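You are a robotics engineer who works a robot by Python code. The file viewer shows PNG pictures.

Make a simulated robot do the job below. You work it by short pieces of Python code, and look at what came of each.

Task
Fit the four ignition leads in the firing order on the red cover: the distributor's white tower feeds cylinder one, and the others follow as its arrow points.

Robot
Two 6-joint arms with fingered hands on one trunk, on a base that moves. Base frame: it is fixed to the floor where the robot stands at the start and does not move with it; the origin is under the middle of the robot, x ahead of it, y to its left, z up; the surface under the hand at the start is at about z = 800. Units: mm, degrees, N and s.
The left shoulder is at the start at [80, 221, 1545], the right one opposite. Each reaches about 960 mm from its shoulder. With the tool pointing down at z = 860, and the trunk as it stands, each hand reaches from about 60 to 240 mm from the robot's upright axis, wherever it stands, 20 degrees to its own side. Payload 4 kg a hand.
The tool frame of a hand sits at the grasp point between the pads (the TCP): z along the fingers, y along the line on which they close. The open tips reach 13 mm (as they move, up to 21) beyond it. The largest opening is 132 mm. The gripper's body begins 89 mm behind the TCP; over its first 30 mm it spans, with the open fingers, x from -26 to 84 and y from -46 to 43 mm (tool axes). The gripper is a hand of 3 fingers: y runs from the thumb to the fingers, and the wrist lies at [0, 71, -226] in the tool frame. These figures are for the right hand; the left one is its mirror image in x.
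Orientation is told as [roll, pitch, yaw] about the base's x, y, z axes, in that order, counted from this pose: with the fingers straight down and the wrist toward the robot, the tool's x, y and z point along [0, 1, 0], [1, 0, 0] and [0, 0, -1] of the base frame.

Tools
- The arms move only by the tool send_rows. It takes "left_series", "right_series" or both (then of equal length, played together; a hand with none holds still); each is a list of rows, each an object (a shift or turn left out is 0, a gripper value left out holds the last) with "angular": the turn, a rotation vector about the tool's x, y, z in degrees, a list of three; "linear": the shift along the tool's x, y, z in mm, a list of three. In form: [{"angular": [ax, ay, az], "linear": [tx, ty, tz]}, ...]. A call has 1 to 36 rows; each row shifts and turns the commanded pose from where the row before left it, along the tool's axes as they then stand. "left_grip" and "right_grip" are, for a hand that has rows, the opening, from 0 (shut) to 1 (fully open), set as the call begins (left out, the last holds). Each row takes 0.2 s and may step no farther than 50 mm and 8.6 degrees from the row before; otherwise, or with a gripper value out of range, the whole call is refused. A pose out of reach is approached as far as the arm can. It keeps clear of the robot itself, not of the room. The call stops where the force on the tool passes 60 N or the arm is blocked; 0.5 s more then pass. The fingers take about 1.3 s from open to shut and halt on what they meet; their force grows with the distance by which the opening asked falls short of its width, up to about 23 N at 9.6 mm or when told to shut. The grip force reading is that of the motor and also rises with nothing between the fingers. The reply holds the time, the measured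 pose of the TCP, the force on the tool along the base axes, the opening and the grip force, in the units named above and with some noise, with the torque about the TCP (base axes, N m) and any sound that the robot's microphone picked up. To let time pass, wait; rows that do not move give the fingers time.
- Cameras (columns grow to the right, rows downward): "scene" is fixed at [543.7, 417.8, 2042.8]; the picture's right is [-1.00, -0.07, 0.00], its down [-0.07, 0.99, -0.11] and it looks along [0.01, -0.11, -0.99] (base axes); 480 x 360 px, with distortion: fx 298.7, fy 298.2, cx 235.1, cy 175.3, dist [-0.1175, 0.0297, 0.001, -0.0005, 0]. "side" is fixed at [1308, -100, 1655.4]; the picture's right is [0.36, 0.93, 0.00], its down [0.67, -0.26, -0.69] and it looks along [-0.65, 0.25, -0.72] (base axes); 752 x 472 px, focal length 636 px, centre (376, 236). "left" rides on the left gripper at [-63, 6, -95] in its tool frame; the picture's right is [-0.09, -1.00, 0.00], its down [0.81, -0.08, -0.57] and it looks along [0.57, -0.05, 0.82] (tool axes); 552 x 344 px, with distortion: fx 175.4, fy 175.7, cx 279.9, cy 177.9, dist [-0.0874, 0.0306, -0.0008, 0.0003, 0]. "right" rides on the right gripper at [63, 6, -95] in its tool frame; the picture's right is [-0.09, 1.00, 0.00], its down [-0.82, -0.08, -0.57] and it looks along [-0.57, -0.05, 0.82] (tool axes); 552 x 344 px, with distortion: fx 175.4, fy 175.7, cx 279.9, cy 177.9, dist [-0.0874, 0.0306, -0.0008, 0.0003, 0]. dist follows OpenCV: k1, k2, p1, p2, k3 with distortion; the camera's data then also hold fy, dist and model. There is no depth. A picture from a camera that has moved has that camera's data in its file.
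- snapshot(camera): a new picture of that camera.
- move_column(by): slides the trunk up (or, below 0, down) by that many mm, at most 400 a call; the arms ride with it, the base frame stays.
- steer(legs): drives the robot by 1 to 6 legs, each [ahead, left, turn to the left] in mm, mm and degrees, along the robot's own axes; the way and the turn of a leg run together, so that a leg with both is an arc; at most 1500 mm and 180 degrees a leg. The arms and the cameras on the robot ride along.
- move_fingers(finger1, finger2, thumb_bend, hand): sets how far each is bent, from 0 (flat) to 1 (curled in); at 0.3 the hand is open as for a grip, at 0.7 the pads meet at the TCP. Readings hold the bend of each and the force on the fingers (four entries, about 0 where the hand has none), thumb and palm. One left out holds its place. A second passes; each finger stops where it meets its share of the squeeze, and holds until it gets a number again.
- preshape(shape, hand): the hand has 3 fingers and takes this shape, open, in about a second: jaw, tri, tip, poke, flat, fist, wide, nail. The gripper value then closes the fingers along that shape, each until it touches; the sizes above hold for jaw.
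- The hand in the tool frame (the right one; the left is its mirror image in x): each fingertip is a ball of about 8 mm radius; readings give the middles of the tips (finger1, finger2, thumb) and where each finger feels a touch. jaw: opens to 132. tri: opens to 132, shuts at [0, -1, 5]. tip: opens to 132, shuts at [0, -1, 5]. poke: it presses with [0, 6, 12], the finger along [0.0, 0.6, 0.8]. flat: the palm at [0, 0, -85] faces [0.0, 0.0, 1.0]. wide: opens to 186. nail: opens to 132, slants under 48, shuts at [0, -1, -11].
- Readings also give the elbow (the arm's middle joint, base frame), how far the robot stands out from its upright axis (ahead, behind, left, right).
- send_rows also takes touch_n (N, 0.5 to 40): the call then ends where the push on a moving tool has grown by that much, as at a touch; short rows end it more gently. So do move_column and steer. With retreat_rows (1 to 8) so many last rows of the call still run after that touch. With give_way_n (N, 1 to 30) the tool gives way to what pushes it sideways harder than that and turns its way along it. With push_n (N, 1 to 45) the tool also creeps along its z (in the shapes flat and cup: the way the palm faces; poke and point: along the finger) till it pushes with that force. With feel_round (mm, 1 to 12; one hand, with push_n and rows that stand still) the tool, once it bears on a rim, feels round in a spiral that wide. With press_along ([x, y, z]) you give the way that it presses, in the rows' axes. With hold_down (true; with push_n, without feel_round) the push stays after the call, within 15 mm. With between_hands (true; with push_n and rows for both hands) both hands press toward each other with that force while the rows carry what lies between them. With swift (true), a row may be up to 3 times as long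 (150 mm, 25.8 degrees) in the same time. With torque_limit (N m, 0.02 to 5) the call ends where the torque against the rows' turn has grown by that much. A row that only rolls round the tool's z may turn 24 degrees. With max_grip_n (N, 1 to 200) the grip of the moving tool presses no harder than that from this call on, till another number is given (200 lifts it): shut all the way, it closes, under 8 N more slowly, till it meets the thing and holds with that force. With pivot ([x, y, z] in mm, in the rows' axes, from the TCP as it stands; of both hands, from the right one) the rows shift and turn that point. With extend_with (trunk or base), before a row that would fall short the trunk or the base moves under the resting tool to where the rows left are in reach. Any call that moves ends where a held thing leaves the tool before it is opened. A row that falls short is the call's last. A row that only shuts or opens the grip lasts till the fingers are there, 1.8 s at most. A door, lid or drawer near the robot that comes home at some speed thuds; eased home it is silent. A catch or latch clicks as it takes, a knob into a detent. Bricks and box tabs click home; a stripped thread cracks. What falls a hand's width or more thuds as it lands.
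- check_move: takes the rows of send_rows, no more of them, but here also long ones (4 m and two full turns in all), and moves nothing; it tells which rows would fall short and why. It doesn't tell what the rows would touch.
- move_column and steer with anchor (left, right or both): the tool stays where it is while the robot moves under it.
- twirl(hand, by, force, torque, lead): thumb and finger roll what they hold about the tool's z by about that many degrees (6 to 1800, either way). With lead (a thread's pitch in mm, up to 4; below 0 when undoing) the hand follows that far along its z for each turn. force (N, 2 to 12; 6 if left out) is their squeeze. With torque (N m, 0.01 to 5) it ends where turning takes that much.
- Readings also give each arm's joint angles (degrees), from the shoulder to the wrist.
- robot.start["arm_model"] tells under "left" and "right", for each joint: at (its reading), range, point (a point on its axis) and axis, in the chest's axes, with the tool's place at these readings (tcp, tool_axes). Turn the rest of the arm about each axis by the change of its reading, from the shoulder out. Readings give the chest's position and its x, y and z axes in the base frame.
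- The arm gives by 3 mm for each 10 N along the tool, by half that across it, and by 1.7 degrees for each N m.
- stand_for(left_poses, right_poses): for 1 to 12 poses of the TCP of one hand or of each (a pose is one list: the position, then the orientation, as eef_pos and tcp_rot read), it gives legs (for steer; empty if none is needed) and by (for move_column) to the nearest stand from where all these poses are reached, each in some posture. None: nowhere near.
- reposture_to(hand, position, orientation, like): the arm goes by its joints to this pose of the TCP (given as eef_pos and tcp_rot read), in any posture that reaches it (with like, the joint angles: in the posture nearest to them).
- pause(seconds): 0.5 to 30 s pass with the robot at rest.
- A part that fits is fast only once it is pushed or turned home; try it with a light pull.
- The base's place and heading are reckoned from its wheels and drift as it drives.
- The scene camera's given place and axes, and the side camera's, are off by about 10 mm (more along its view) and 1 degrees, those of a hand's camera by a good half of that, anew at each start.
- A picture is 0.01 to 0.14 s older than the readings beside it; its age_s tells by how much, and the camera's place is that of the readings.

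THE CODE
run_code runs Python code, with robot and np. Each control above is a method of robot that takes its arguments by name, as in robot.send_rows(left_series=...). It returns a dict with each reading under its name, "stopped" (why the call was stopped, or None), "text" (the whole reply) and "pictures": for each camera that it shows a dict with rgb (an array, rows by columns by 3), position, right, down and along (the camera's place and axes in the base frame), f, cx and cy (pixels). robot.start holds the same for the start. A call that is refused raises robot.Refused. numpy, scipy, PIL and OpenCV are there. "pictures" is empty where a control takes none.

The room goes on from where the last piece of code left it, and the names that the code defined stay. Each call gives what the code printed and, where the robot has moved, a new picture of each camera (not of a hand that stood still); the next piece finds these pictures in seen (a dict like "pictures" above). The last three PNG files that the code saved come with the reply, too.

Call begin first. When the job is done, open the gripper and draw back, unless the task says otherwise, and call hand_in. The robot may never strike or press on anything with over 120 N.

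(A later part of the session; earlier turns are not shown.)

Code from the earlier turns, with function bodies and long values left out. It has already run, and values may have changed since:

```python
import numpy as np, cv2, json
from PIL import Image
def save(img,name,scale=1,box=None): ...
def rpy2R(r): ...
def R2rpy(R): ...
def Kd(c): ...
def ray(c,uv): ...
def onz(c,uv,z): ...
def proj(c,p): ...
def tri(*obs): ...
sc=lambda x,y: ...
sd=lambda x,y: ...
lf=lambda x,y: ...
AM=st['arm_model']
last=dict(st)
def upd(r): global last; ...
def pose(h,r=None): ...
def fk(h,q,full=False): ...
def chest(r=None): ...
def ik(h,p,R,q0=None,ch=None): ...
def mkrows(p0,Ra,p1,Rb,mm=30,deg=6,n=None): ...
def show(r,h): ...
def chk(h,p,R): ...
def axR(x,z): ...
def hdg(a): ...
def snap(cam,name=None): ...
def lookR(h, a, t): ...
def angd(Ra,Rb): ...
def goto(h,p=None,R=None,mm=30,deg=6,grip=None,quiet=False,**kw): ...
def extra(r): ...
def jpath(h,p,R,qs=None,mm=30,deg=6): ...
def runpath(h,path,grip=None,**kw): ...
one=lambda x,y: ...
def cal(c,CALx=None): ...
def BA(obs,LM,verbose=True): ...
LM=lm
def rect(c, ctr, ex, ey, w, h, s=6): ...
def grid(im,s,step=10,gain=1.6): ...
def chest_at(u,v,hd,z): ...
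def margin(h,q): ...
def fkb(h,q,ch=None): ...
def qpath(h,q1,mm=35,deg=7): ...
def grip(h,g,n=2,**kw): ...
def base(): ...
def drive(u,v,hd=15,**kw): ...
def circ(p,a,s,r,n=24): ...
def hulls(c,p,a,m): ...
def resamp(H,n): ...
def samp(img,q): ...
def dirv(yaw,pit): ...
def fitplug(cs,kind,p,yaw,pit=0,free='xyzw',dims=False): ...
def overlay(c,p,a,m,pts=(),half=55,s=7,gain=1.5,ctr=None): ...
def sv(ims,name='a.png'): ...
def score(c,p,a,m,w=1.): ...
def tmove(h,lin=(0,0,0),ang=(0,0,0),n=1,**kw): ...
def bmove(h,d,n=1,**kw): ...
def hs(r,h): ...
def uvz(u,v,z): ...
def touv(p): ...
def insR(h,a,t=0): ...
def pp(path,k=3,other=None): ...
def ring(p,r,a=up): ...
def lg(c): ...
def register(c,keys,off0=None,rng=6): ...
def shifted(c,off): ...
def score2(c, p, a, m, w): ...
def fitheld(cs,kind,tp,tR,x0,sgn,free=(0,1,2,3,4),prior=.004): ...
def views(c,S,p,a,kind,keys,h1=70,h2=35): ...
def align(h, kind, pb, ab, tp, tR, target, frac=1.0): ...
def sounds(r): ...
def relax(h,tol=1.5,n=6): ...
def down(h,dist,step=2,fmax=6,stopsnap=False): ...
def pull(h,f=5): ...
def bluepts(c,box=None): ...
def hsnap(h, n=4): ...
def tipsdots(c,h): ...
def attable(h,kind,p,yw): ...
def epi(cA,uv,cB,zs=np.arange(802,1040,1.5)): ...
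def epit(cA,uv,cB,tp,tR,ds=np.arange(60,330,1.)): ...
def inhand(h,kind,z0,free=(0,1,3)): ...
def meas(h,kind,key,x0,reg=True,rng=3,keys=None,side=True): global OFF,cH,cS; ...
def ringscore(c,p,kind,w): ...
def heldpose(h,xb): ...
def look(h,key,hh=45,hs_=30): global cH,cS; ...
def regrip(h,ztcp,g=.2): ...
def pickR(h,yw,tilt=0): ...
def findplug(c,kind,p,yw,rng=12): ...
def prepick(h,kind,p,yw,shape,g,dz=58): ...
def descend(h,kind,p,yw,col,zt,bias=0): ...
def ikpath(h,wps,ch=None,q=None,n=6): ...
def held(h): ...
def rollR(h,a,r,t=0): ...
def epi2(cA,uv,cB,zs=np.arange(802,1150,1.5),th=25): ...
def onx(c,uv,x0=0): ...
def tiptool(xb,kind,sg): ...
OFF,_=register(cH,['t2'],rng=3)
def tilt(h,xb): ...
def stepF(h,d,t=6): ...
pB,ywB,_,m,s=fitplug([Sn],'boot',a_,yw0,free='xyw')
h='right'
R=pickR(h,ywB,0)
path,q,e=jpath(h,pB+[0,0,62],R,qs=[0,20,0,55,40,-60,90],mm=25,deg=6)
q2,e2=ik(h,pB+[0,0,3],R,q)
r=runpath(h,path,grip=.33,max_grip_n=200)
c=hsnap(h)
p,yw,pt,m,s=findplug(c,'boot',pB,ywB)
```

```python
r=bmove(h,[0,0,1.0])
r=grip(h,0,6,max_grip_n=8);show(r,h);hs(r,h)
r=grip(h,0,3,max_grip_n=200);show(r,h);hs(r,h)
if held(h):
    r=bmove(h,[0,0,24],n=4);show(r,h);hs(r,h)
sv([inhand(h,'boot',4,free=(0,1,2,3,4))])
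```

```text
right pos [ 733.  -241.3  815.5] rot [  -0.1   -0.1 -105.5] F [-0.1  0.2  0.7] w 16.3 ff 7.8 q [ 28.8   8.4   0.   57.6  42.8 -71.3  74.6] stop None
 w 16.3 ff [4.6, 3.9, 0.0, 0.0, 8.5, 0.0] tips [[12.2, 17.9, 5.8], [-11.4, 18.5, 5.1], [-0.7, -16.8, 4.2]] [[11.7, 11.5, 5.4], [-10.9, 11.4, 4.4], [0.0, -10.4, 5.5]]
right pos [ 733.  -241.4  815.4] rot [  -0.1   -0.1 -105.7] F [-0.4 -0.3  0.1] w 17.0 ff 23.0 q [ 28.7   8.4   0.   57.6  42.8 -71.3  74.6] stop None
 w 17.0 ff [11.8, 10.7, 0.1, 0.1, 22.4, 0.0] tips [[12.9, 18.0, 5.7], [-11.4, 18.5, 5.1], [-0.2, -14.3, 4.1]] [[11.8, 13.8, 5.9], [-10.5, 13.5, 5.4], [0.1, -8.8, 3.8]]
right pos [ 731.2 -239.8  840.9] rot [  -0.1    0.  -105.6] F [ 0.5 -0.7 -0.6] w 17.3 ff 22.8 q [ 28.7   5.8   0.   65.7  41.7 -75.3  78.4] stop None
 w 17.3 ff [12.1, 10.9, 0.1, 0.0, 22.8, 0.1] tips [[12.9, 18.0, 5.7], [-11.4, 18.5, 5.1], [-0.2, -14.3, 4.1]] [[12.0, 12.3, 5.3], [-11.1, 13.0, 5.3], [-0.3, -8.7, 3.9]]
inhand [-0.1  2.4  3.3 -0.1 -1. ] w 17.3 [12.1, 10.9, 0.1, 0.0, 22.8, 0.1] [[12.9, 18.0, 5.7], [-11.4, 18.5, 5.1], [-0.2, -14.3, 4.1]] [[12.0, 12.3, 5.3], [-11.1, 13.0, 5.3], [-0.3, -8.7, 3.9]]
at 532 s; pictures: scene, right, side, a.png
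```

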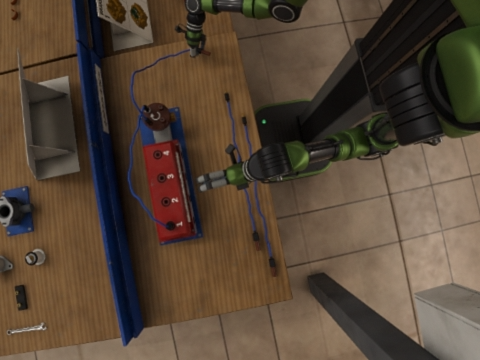

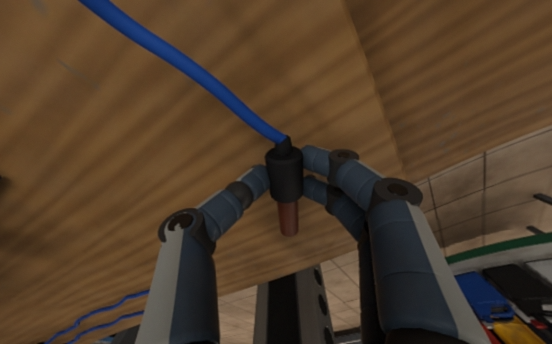

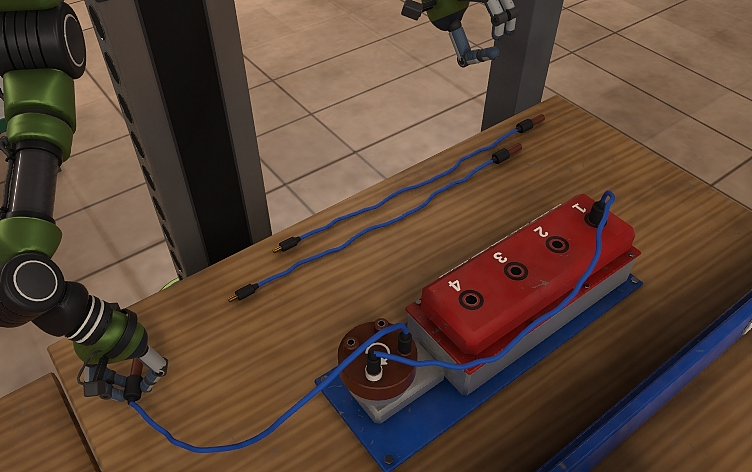

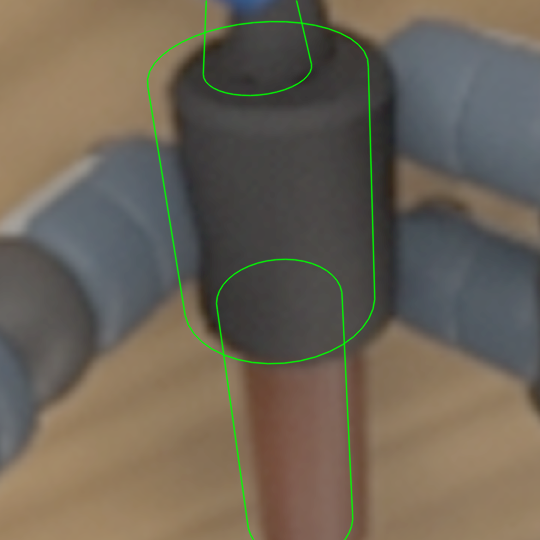

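```python
W=[pose(h),(uvz(655,-410,900),insR(h,-15,85)),(uvz(680,-400,1020),insR(h,0,50)),(uvz(710,-370,1170),insR(h,10,15)),(uvz(740,-290,1310),insR(h,15,0))]
ikpath(h,W)
for bv in (250,330,400):
  for hd in (15,30,45):
    for z in (1580,1440):
        ch=chest_at(195,bv,14,z)
        q,e=ik(h,LM['c2']+[0,0,25],insR(h,hd,0),[20,30,0,60,0,-60,90],ch)
        print(bv,hd,z,q,round(e,1),round(margin(h,q)))
```

```text
[ 655. -410.  900.] [ 25.9   0.5   0.   82.   40.5 -78.6  84.3] margin 36 err 0.0 dq 3
[ 680. -400. 1020.] [ 27.8 -14.1   0.  107.8  50.6 -73.5  55. ] margin 37 err 0.0 dq 6
[ 710. -370. 1170.] [ 29.7 -19.5   0.  118.   74.1 -69.4  23.6] margin 29 err 0.0 dq 5
[ 740. -290. 1310.] [ 14.7 -17.1   0.  130.   75.  -58.8  27.2] margin 17 err 0.0 dq 3
250 15 1580 [-15.6  25.4   0.   12.1 148.9 -56.  -71.4] 4.0 -2
250 15 1440 [-15.6   1.7   0.   76.4 113.  -27.8 -25.7] 0.0 51
250 30 1580 [ -6.8  26.6   0.   12.1 123.6 -64.7 -58. ] 10.8 -2
250 30 1440 [ -6.7   4.3   0.   73.4 100.2 -50.4 -15.8] 0.0 59
250 45 1580 [ -0.4  29.1   0.   12.1 104.2 -74.5 -49.1] 27.6 -2
250 45 1440 [  0.2  10.7   0.   65.2  94.6 -71.7 -14.6] 0.0 43
330 15 1580 [ -3.3  21.3   0.   18.9 134.5 -59.1 -62.5] 0.0 5
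330 15 1440 [ -3.3  -0.2   0.   78.5 104.3 -39.1 -18.3] 0.0 60
330 30 1580 [  4.9  26.6   0.   12.1 113.2 -71.1 -54.4] 10.8 -2
330 30 1440 [  5.1   4.3   0.   73.3  96.6 -61.8 -13.8] 0.0 53
330 45 1580 [ 10.1  29.6   0.   12.1  96.1 -80.7 -47.2] 31.5 -2
330 45 1440 [ 10.7  12.3   0.   63.   92.  -81.9 -14.6] 0.0 33
400 15 1580 [  7.7  24.9   0.   12.1 125.  -66.4 -60.4] 0.6 -2
400 15 1440 [  7.7   0.4   0.   77.9  99.9 -49.6 -15.1] 0.0 64
400 30 1580 [ 14.6  27.5   0.   12.1 104.7 -76.  -51.2] 16.6 -2
400 30 1440 [ 15.    6.5   0.   70.6  94.2 -71.4 -13.4] 0.0 44
400 45 1580 [ 18.7  30.7   0.   12.1  89.6 -85.4 -45.5] 40.2 -2
400 45 1440 [ 19.3  16.    0.   57.9  89.8 -90.3 -15.9] 0.0 25
at 532 s; pictures: none, as the robot has not moved
```

```python
for p_,R_ in W[1:4]:
    r=goto(h,p_,R_,mm=18,deg=4);hs(r,h)
    if r['miss'] or not held(h) or np.linalg.norm(r[h+'_force'])>4:break
```

```text
right pos [ 739.1 -226.7  899.3] rot [   5.    -0.1 -105.2] F [ 0.4 -0.1 -0.9] w 17.3 ff 23.2 q [ 26.2   0.1   0.   82.7  40.5 -78.8  84.4] stop None
 w 17.3 ff [12.1, 10.9, 0.0, 0.1, 22.9, 0.1] tips [[12.9, 18.0, 5.7], [-11.4, 18.5, 5.1], [-0.2, -14.3, 4.1]] [[12.0, 12.9, 4.8], [-10.9, 12.9, 4.8], [0.4, -9.1, 4.0]]
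right pos [ 761.9 -209.7 1019.4] rot [ 40.    0.  -89.8] F [0.4 0.1 0.3] w 17.1 ff 23.4 q [ 28.1 -14.2   0.  108.1  50.8 -73.8  54.6] stop None
 w 17.1 ff [12.1, 10.8, 0.0, 0.1, 22.9, 0.0] tips [[12.9, 18.0, 5.7], [-11.4, 18.5, 5.1], [-0.2, -14.3, 4.1]] [[11.2, 13.1, 5.3], [-11.2, 13.4, 5.1], [-0.2, -10.4, 4.1]]
right pos [ 780.6 -172.2 1170.3] rot [ 75.1   0.2 -80. ] F [-0.5 -0.2 -0.7] w 17.1 ff 22.9 q [ 30.3 -20.    0.  118.6  74.7 -69.9  23.4] stop None
 w 17.1 ff [12.0, 10.8, 0.1, 0.0, 22.7, 0.0] tips [[12.9, 18.0, 5.7], [-11.4, 18.5, 5.1], [-0.2, -14.3, 4.1]] [[12.1, 13.1, 4.7], [-11.6, 12.3, 4.3], [0.0, -10.1, 4.6]]
at 539 s; pictures: scene, right, side
```

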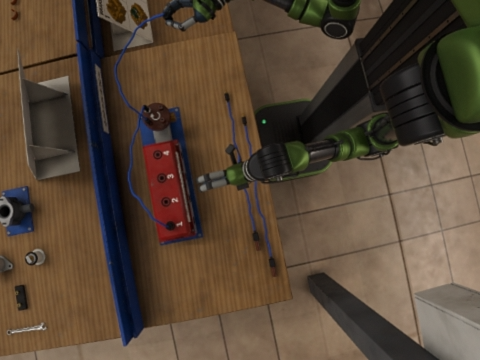

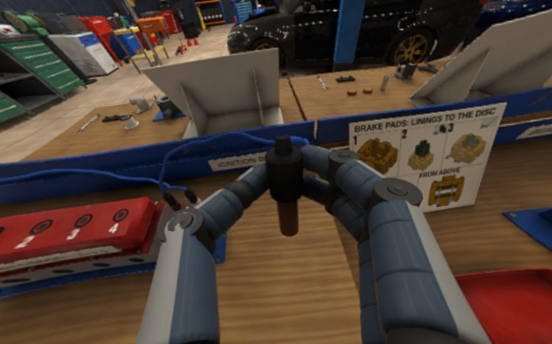

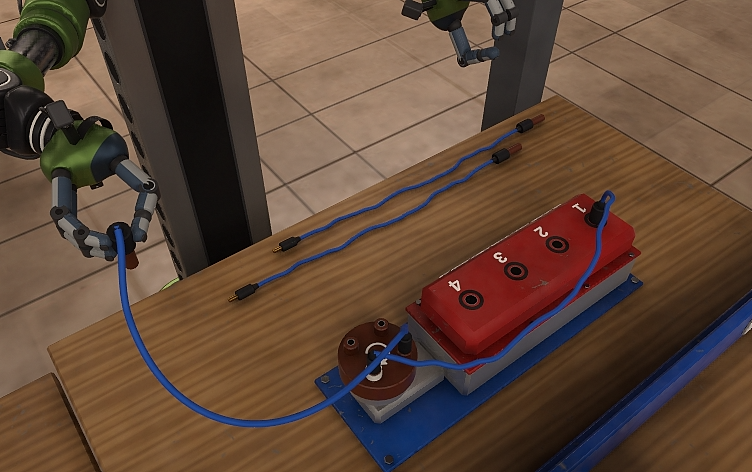

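```python
r=goto(h,*W[4],mm=18,deg=4);hs(r,h)
assert not r['miss'] and held(h)
r=drive(195,110);show(r,h);hs(r,h);print(touv(pose(h)[0]))
```

```text
right pos [ 791.6  -89.6 1311.8] rot [ 90.1  -0.1 -75.3] F [-0.5 -0.9  0.3] w 16.5 ff 22.5 q [ 15.3 -17.3   0.  130.5  75.2 -59.2  27. ] stop None
 w 16.5 ff [12.0, 10.4, 0.0, 0.0, 22.3, 0.1] tips [[11.7, 17.5, 4.9], [-12.3, 17.0, 5.7], [0.4, -15.4, 3.7]] [[11.4, 12.3, 5.1], [-11.6, 12.4, 5.0], [0.3, -10.1, 4.2]]
base [154.1 159.5  13.9] uv 190 114 None ['right_touch: [[12.5, 12.1, 4.7], [-11.9, 12.7, 4.2], [-0.2, -10.2, 4.0]]']
right pos [ 744.1   87.2 1311.4] rot [ 90.2  -0.3 -75.4] F [ 0.2  1.  -0.7] w 16.5 ff 22.9 q [ 15.3 -17.3   0.  130.4  75.3 -59.1  26.9] stop None
 w 16.5 ff [12.0, 10.4, 0.1, 0.0, 22.4, 0.1] tips [[11.7, 17.5, 4.9], [-12.3, 17.0, 5.7], [0.4, -15.4, 3.7]] [[12.5, 12.1, 4.7], [-11.9, 12.7, 4.2], [-0.2, -10.2, 4.0]]
[ 741.3 -108.4 1311.4]
at 544 s; pictures: scene, right, left, side
```

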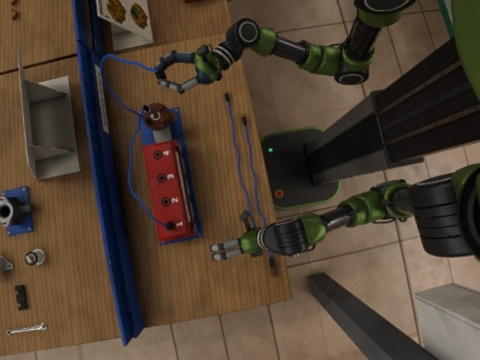

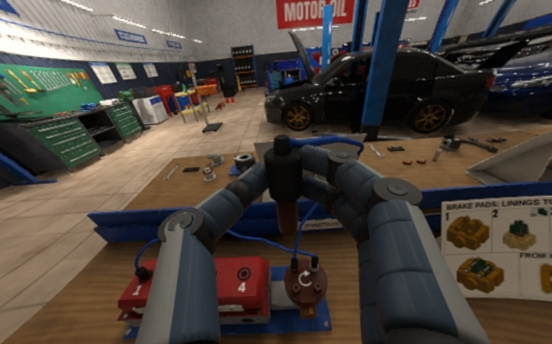

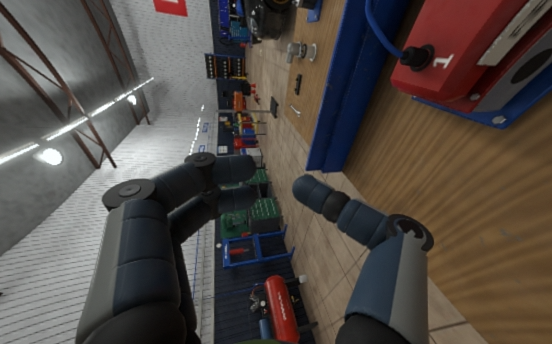

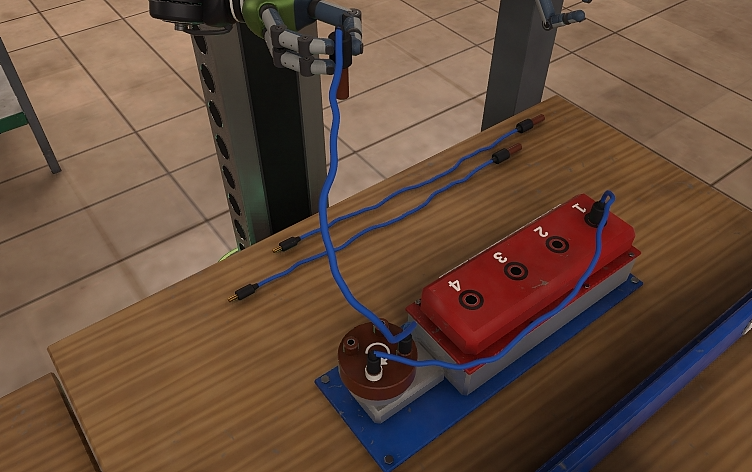

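```python
r=drive(195,290);show(r,h);hs(r,h);print(touv(pose(h)[0]))
assert held(h)
r=goto(h,uvz(790,150,1290),insR(h,15,0),mm=18,deg=4);assert not r['miss']
r=upd(robot.move_column(by=-120));show(r,h);print(chest()[0],touv(pose('left')[0]))
```

```text
base [119.1 331.8  13.6] uv 201 290 None ['right_touch: [[11.9, 13.0, 4.4], [-12.5, 12.8, 4.7], [0.0, -9.8, 3.8]]']
right pos [ 702.8  254.8 1311.1] rot [ 90.2  -0.4 -75.6] F [ 0.1  0.1 -1.4] w 16.6 ff 23.5 q [ 15.3 -17.3   0.  130.4  75.3 -59.1  26.9] stop None
 w 16.6 ff [12.5, 11.0, 0.0, 0.1, 23.6, 0.0] tips [[11.9, 18.1, 5.6], [-12.7, 18.1, 5.6], [-0.2, -15.1, 3.2]] [[11.9, 13.0, 4.4], [-12.5, 12.8, 4.7], [0.0, -9.8, 3.8]]
[ 744.8   64.2 1311.1]
right pos [ 725.   347.5 1288. ] rot [ 90.2   0.2 -75.3] F [-0.3  0.2 -0.1] w 16.6 ff 23.1 q [ -3.7 -12.7   0.  122.9  66.3 -41.7  30.7] stop None
right pos [ 725.   346.2 1169.1] rot [ 90.3   0.1 -75.2] F [-1.  -0.5  0.2] w 16.6 ff 22.8 q [ -3.6 -12.7   0.  122.7  66.5 -41.7  30.3] stop None
[ 119.3  332.6 1461.5] [ 716.7  536.4 1081. ]
at 551 s; pictures: scene, right, left, side
```

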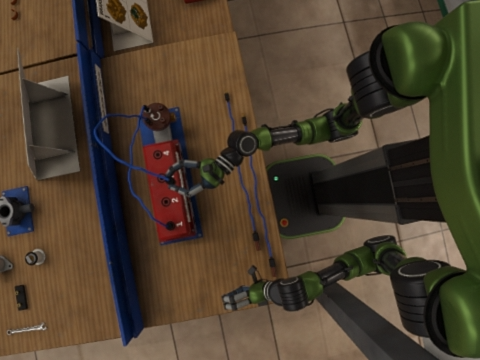

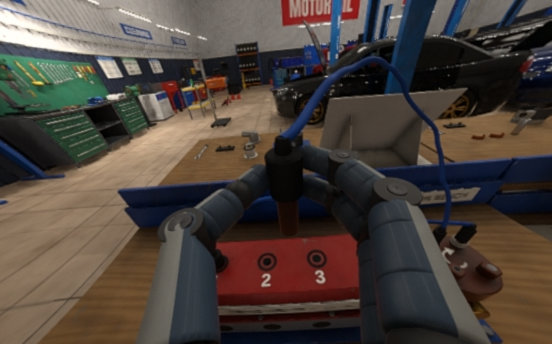

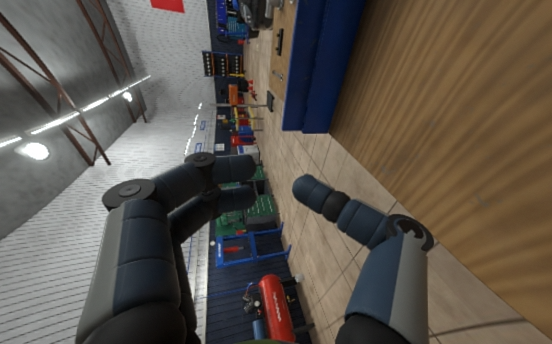

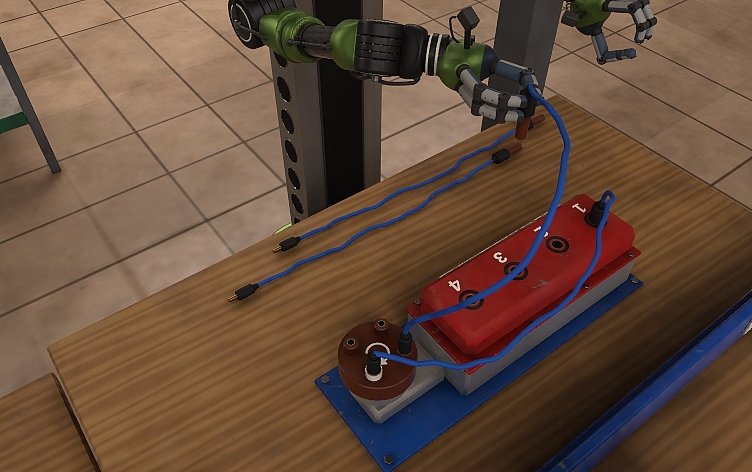

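```python
r=upd(robot.move_column(by=-20))
R=insR(h,15,0);xB=np.array([0,2.4,3.5,0,0])
tg=LM['c2']+OFF+[0,0,80]-R@xB[:3]
r=goto(h,tg+[0,0,50],R,mm=14,deg=4);assert not r['miss']
r=goto(h,tg,R,mm=8,deg=4,touch_n=5);hs(r,h)
pb,ab,xb,tp,tR=meas(h,'boot','c2',xB,rng=12,keys=['c2'])
```

```text
right pos [ 782.5  408.5 1063.9] rot [ 89.7   0.3 -74.8] F [-0.8 -0.8 -1.1] w 16.6 ff 23.2 q [ -9.9  -2.7   0.   99.2  79.8 -32.3  12.4] stop None
right pos [ 784.1  409.9 1017.5] rot [ 90.   -0.2 -75.3] F [ 0.2  0.  -0.4] w 16.6 ff 23.0 q [-10.3  -1.8   0.   90.5  92.1 -30.9  -2.8] stop None
 w 16.6 ff [12.2, 11.1, 0.1, 0.1, 23.6, 0.0] tips [[11.9, 18.1, 5.6], [-12.7, 18.1, 5.6], [-0.2, -15.1, 3.2]] [[11.4, 12.4, 4.9], [-11.7, 12.7, 4.7], [0.4, -10.3, 3.8]]
OFF [ 2.5 -1.9  0. ] inhand [ 1.2  2.2  2.7 -0.  -0.4] axis [  -0.6   -0.6 -100. ] tip-socket [-1.1 -1.7 27.8]
at 557 s; pictures: scene, right, left, side, a.png
```

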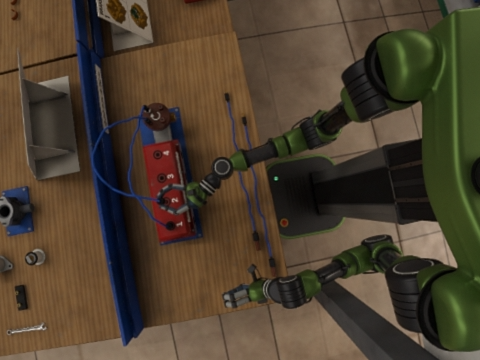

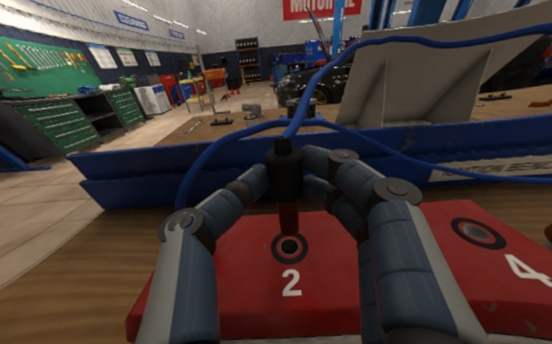

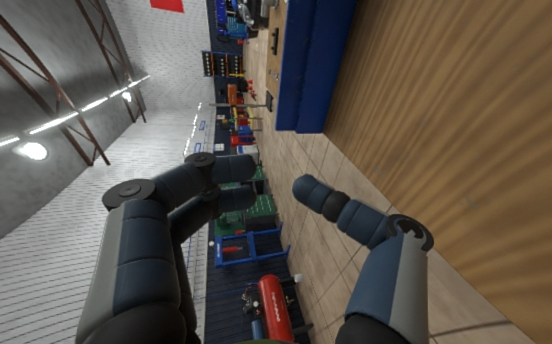

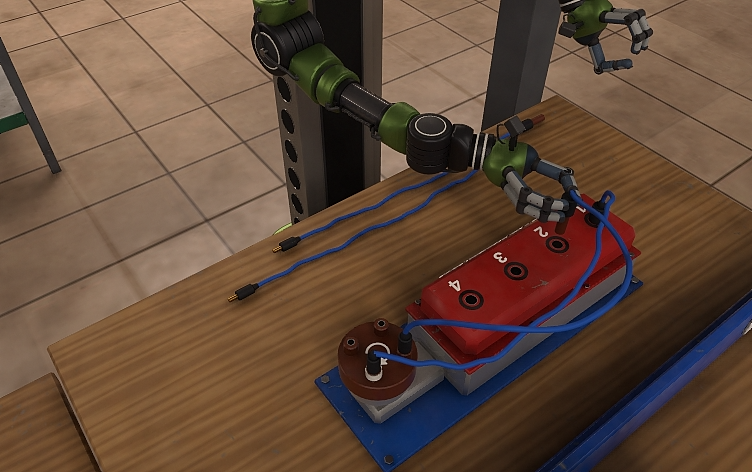

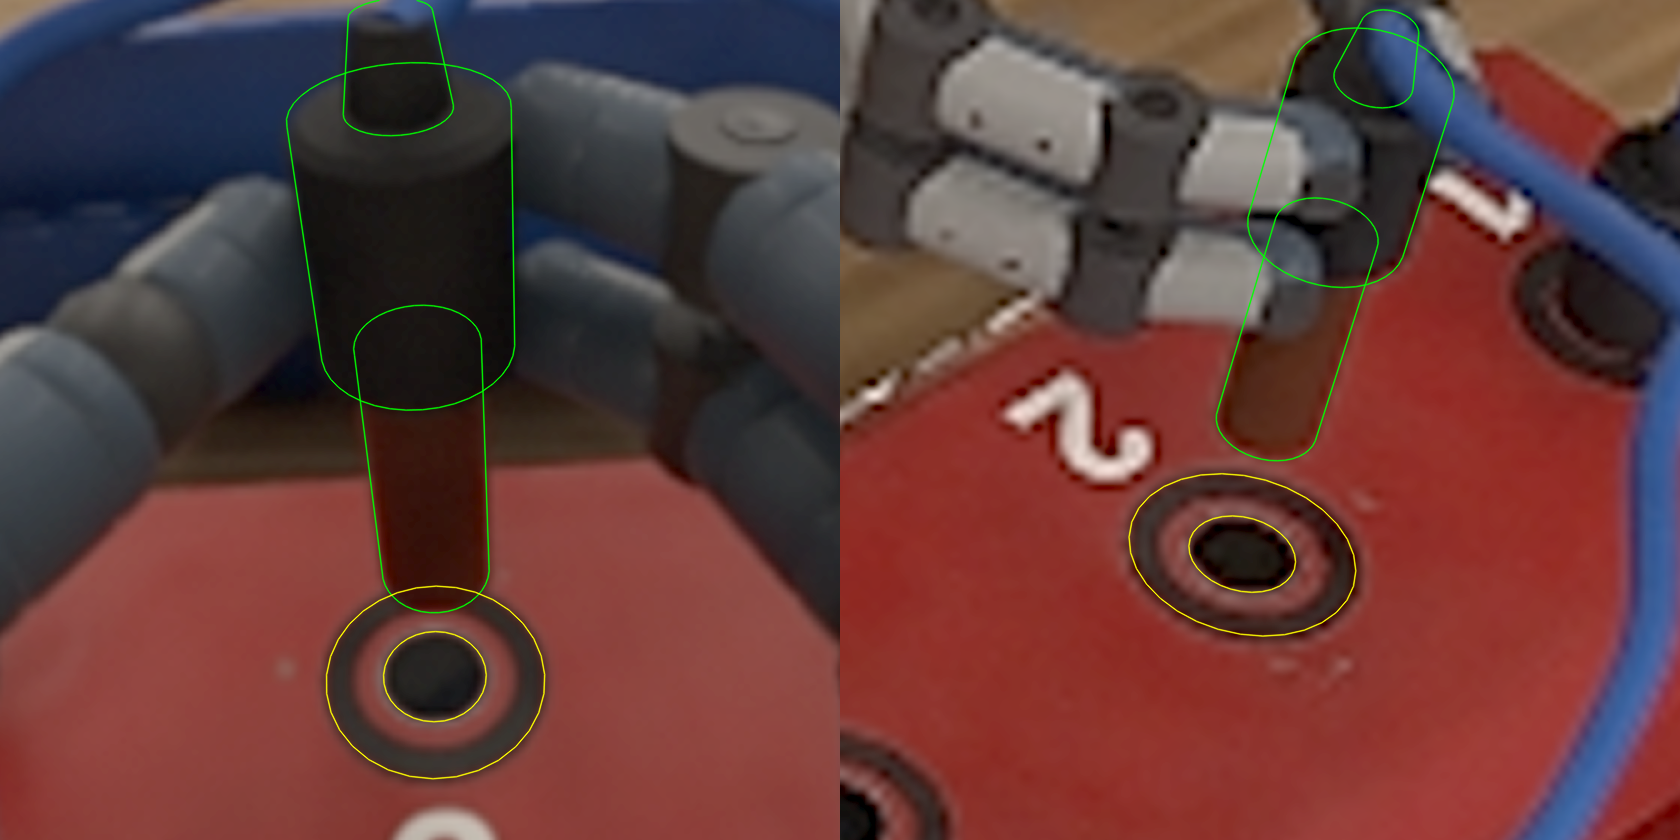

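```python
pt_,Rt_=align(h,'boot',pb,ab,tp,tR,LM['c2']+OFF+[0,0,6],frac=.6)
r=goto(h,pt_,Rt_,mm=6,deg=2,touch_n=4)
pb,ab,xb,tp,tR=meas(h,'boot','c2',xb,reg=False)
```

```text
right pos [786.8 411.8 994.6] rot [ 90.   -0.2 -75.4] F [ 0.6 -0.7 -0.5] w 16.6 ff 23.0 q [-10.3  -1.    0.   85.7  98.5 -31.2 -10.3] stop None
OFF [ 2.5 -1.9  0. ] inhand [ 1.3  2.2  2.1  0.1 -0.3] axis [  -0.2   -0.7 -100. ] tip-socket [0.4 0.5 5.5]
at 559 s; pictures: scene, right, side, a.png
```

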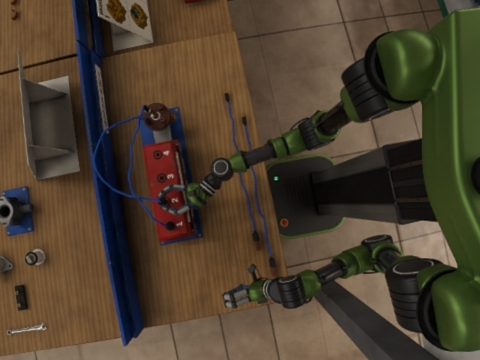

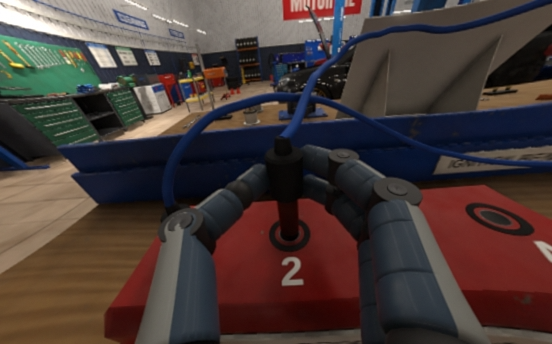

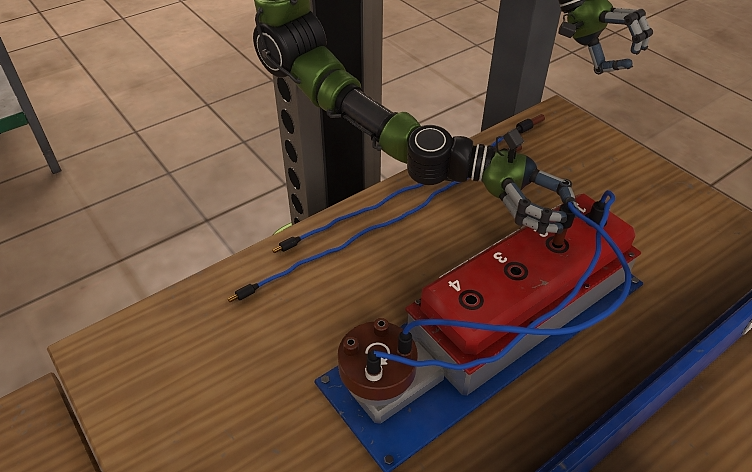

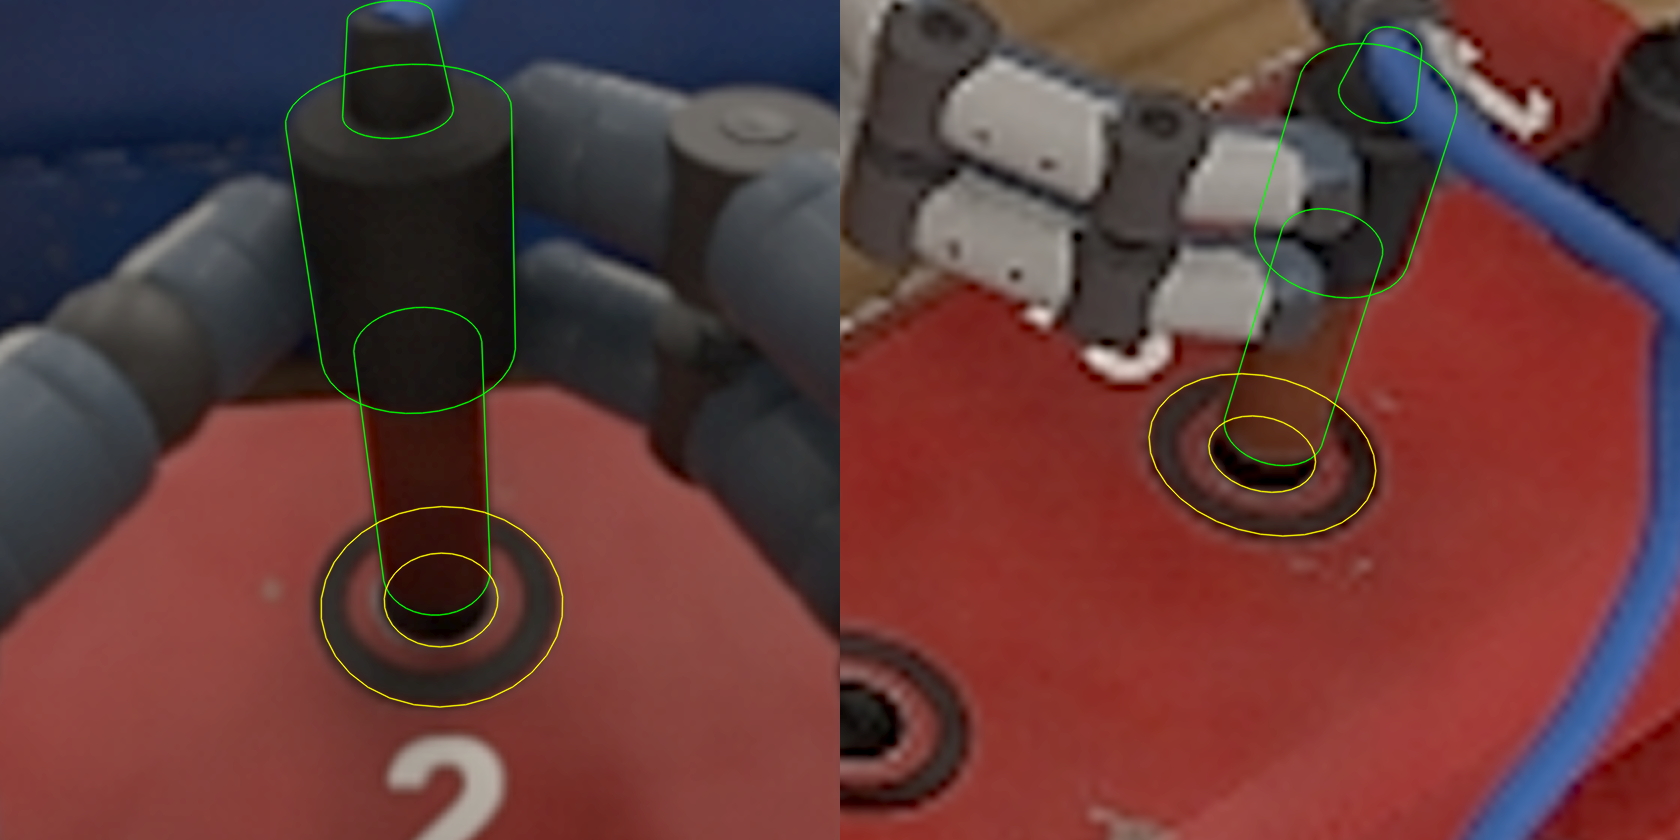

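```python
r=bmove(h,[-.2,-.4,0])
r=down(h,30,step=3,fmax=6)
look(h,'c2')
```

```text
[786.  410.5 991. ] [-0.1 -0.2  0. ] [-0.03, -0.01, 0.01] 16.6 [12.4, 11.0, 0.0, 0.1, 23.6, 0.0] []
[787.  409.8 987.7] [ 0.7  0.5 -0.3] [0.01, 0.0, 0.03] 16.6 [12.3, 11.1, 0.0, 0.1, 23.6, 0.1] []
[786.9 410.2 986.9] [0.4 1.8 3.5] [0.02, -0.03, 0.03] 16.6 [12.3, 10.8, 0.1, 0.0, 24.0, 0.1] []
[786.9 410.6 982.5] [0.3 1.9 1.4] [0.06, 0.02, 0.0] 16.5 [12.5, 10.7, 0.1, 0.1, 24.8, 0.1] []
[786.5 410.9 979.5] [-0.4  1.   0.8] [0.09, -0.03, 0.02] 16.5 [12.5, 10.6, 0.0, 0.0, 24.8, 0.1] []
[785.6 410.7 978.5] [-0.4  1.9  0.9] [0.07, 0.02, -0.02] 16.5 [12.4, 10.6, 0.1, 0.0, 25.0, 0.0] []
[785.8 411.  974.4] [0.  1.4 1.6] [0.05, -0.02, 0.02] 16.5 [12.4, 11.1, 0.0, 0.1, 24.6, 0.0] []
[785.5 411.7 972.5] [-1.3  0.3  4.3] [-0.01, -0.03, 0.0] 16.5 [12.3, 11.5, 0.0, 0.1, 24.2, 0.0] []
[785.9 411.2 969.1] [-0.9  1.1  3.4] [0.02, -0.02, 0.0] 16.5 [12.4, 11.2, 0.1, 0.0, 24.5, 0.1] []
[786.1 410.6 967.4] [0.6 1.2 4.6] [0.01, 0.02, -0.01] 16.5 [12.3, 11.1, 0.0, 0.0, 24.6, 0.0] []
Traceback (most recent call last):
  File "code101", line 4, in <module>
    look(h,'c2')
    ~~~~^^^^^^^^
  File "code54", line 7, in look
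    sv([overlay(cH,p,up,None,half=hh,s=840//(2*hh),ctr=proj(cH,p+OFF),gain=1.9),overlay(cS,p,up,None,half=hs_,s=840//(2*hs_),ctr=proj(cS,p),gain=1.9)])
    ~~^^^^^^^^^^^^^^^^^^^^^^^^^^^^^^^^^^^^^^^^^^^^^^^^^^^^^^^^^^^^^^^^^^^^^^^^^^^^^^^^^^^^^^^^^^^^^^^^^^^^^^^^^^^^^^^^^^^^^^^^^^^^^^^^^^^^^^^^^^^^^^^^^
  File "code19", line 53, in sv
    def sv(ims,name='a.png'): Image.fromarray(np.hstack(ims)).save(name)
                                              ~~~~~~~~~^^^^^
ValueError: all the input array dimensions except for the concatenation axis must match exactly, but along dimension 0, the array at index 0 has size 810 and the array at index 1 has size 840
at 566 s; pictures: scene, right, side
```

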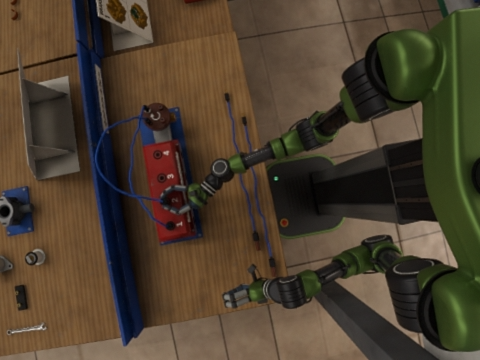

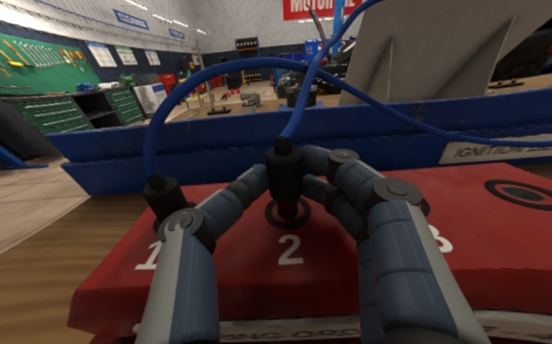

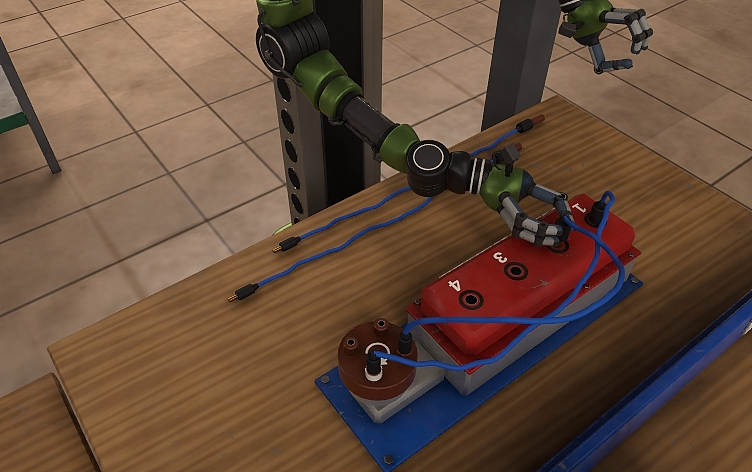

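```python
def sv(ims,name='a.png'):
    H=max(i.shape[0] for i in ims)
    Image.fromarray(np.hstack([np.pad(i,((0,H-i.shape[0]),(0,0),(0,0))) for i in ims])).save(name)
for i in range(8):
    r=down(h,2,step=2,fmax=15)
    if r['stopped'] or r[h+'_eef_pos'][2]<959.5 or r[h+'_force'][2]>15:break
hs(r,h)
look(h,'c2',42)
```

```text
[786.4 410.9 966. ] [-0.1  1.5  7.7] [0.01, -0.02, 0.01] 16.5 [12.3, 11.2, 0.0, 0.1, 24.4, 0.1] []
[785.5 411.7 965.6] [ 0.6  0.1 10.4] [-0.01, -0.06, 0.01] 16.5 [12.2, 11.5, 0.0, 0.0, 24.1, 0.1] []
[787.1 410.5 965.3] [ 0.2  0.7 11.8] [0.02, -0.06, 0.04] 16.5 [12.4, 10.9, 0.0, 0.0, 24.4, 0.0] []
[786.4 411.3 965.3] [-0.2  0.8 15. ] [0.01, -0.09, 0.0] 16.5 [12.2, 11.4, 0.0, 0.1, 24.0, 0.1] []
[787.6 411.  960. ] [-0.2 -0.7 11.6] [-0.03, -0.06, 0.01] 16.5 [12.3, 11.7, 0.1, 0.0, 24.0, 0.0] []
[786.  410.8 958.6] [-0.1  0.9 11.8] [-0.01, 0.01, 0.01] 16.5 [12.2, 11.0, 0.0, 0.0, 24.4, 0.0] []
 w 16.5 ff [12.2, 11.0, 0.0, 0.0, 24.4, 0.0] tips [[11.9, 18.1, 5.6], [-12.7, 18.1, 5.6], [-0.2, -15.1, 3.2]] [[11.7, 12.7, 5.7], [-10.9, 11.9, 4.3], [-0.4, -10.4, 3.8]]
tcp [786.  410.1 957.8] above 22.415750003471544
at 570 s; pictures: scene, right, side, a.png
```

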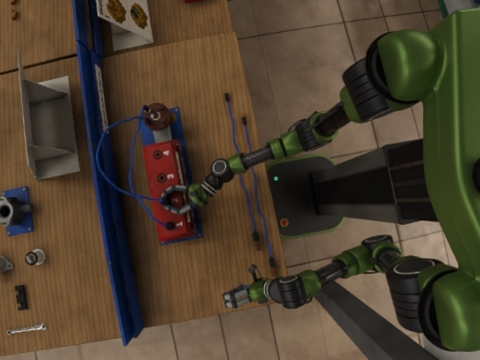

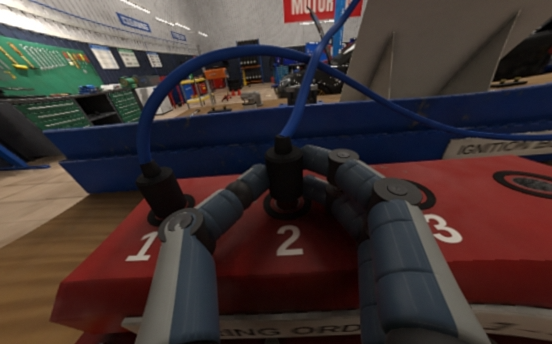

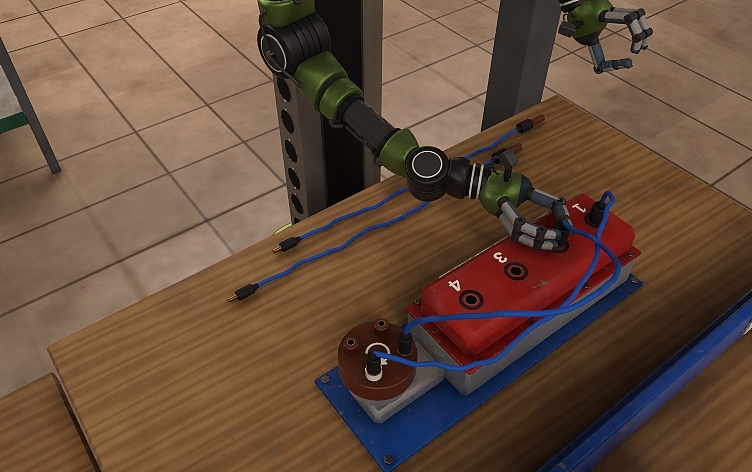

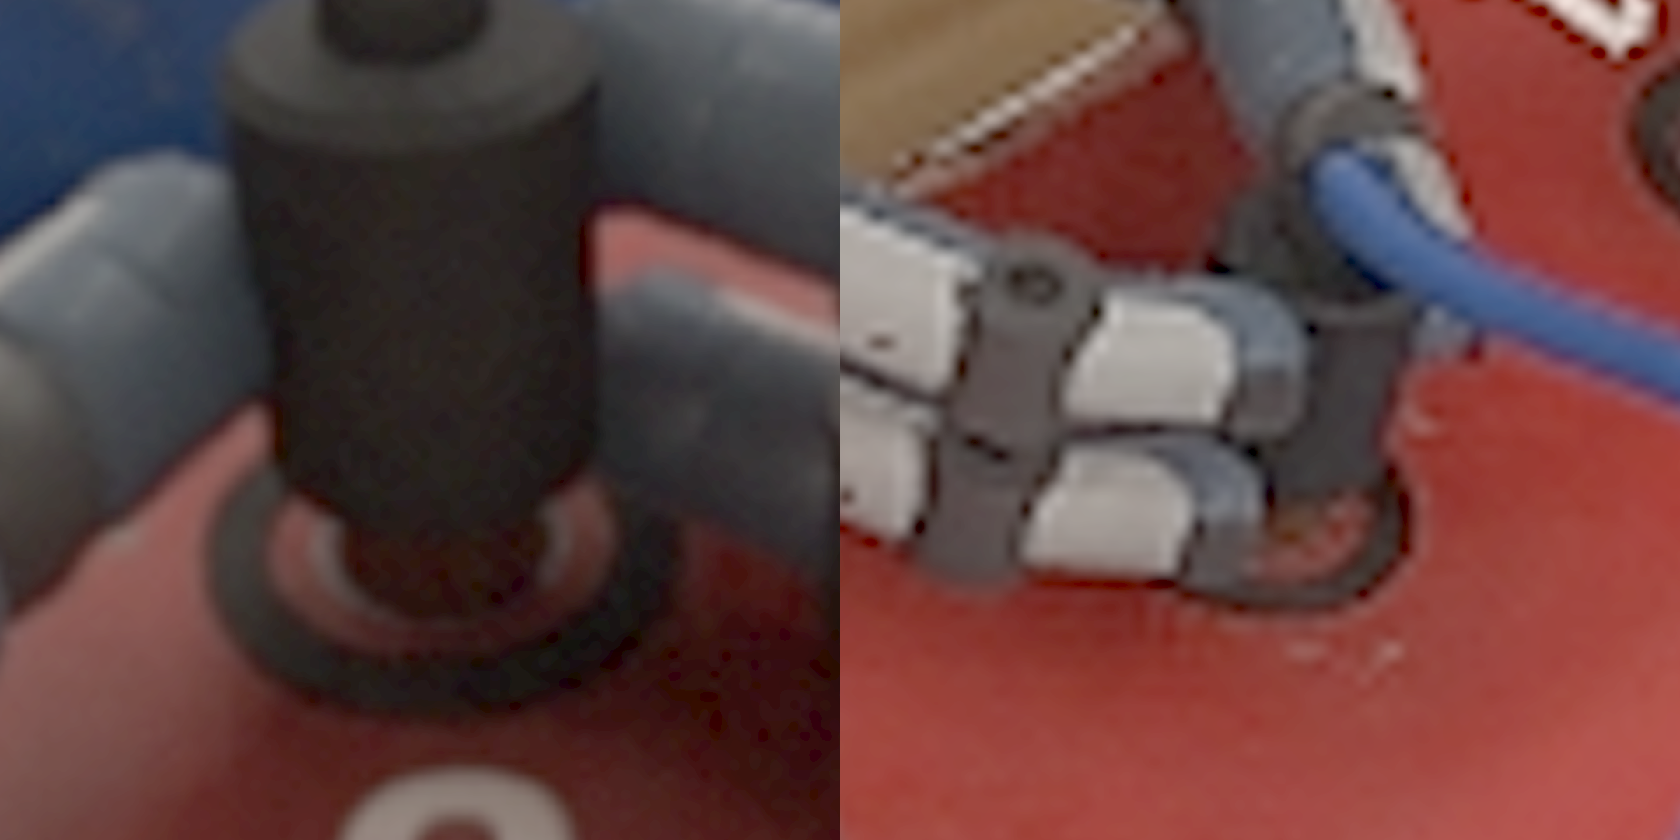

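```python
r=regrip(h,963.5,g=.22)
for i in range(9):
    r=down(h,1.5,step=1.5,fmax=22,stopsnap=True)
    if r['stopped'] or any('snap' in s for s in sounds(r)) or r[h+'_force'][2]>22:break
hs(r,h)
look(h,'c2',42)
```

```text
right pos [785.7 411.6 963.5] rot [ 90.3  -0.2 -75.3] F [ 2.1 -0.6 -0.1] w 19.2 ff 22.7 q [-10.4   0.1   0.   79.1 107.6 -32.5 -20.9] stop None
 w 19.2 ff [11.0, 10.7, 0.0, 0.1, 20.2, 0.1] tips [[11.9, 16.6, 4.7], [-11.7, 18.2, 5.2], [-0.1, -15.8, 2.9]] [[11.6, 12.0, 5.3], [-11.4, 12.5, 5.4], [0.6, -9.6, 3.1]]
[785.8 411.7 963.3] [ 1.5 -1.7  2.7] [-0.02, -0.03, -0.04] 19.2 [11.2, 10.9, 0.0, 0.0, 20.6, 0.1] []
[785.7 410.6 963.8] [ 0.6 -2.   6.1] [-0.01, -0.05, -0.06] 19.2 [11.3, 11.2, 0.0, 0.0, 20.7, 0.0] []
[785.7 410.6 963.6] [ 0.4 -1.5  8.4] [0.0, -0.04, -0.03] 19.3 [11.5, 11.3, 0.1, 0.0, 20.7, 0.0] []
[785.7 410.6 963.3] [ 1.  -1.2 11.6] [0.0, -0.05, -0.02] 19.3 [11.4, 11.1, 0.0, 0.1, 21.2, 0.0] []
[785.6 412.3 963. ] [-0.3 -2.6 13.1] [-0.04, -0.03, -0.04] 18.9 [12.0, 11.7, 0.0, 0.1, 21.4, 0.1] []
[785.7 412.4 962.6] [ 0.8 -2.7 14.8] [-0.04, -0.08, -0.06] 18.9 [12.3, 12.1, 0.0, 0.0, 21.3, 0.0] []
[784.8 413.1 961.1] [-0.5 -4.  17. ] [-0.05, -0.06, -0.01] 18.9 [12.4, 12.5, 0.1, 0.0, 21.3, 0.0] []
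[786.2 411.8 960.8] [-1.1 -3.8 16.3] [-0.03, -0.04, 0.01] 18.9 [12.5, 12.4, 0.1, 0.1, 21.2, 0.0] []
[786.2 411.5 958.4] [ 0.2 -3.7 16.7] [-0.03, -0.06, -0.01] 18.9 [12.4, 12.3, 0.1, 0.1, 21.4, 0.0] []
 w 18.9 ff [12.4, 12.3, 0.1, 0.1, 21.4, 0.0] tips [[11.9, 16.6, 4.7], [-11.7, 18.2, 5.2], [0.2, -15.6, 3.3]] [[12.0, 13.1, 5.2], [-12.3, 13.0, 5.1], [-0.4, -10.4, 3.3]]
tcp [785.5 410.7 958.1] above 22.730988206740676
at 587 s; pictures: scene, side, a.png
```

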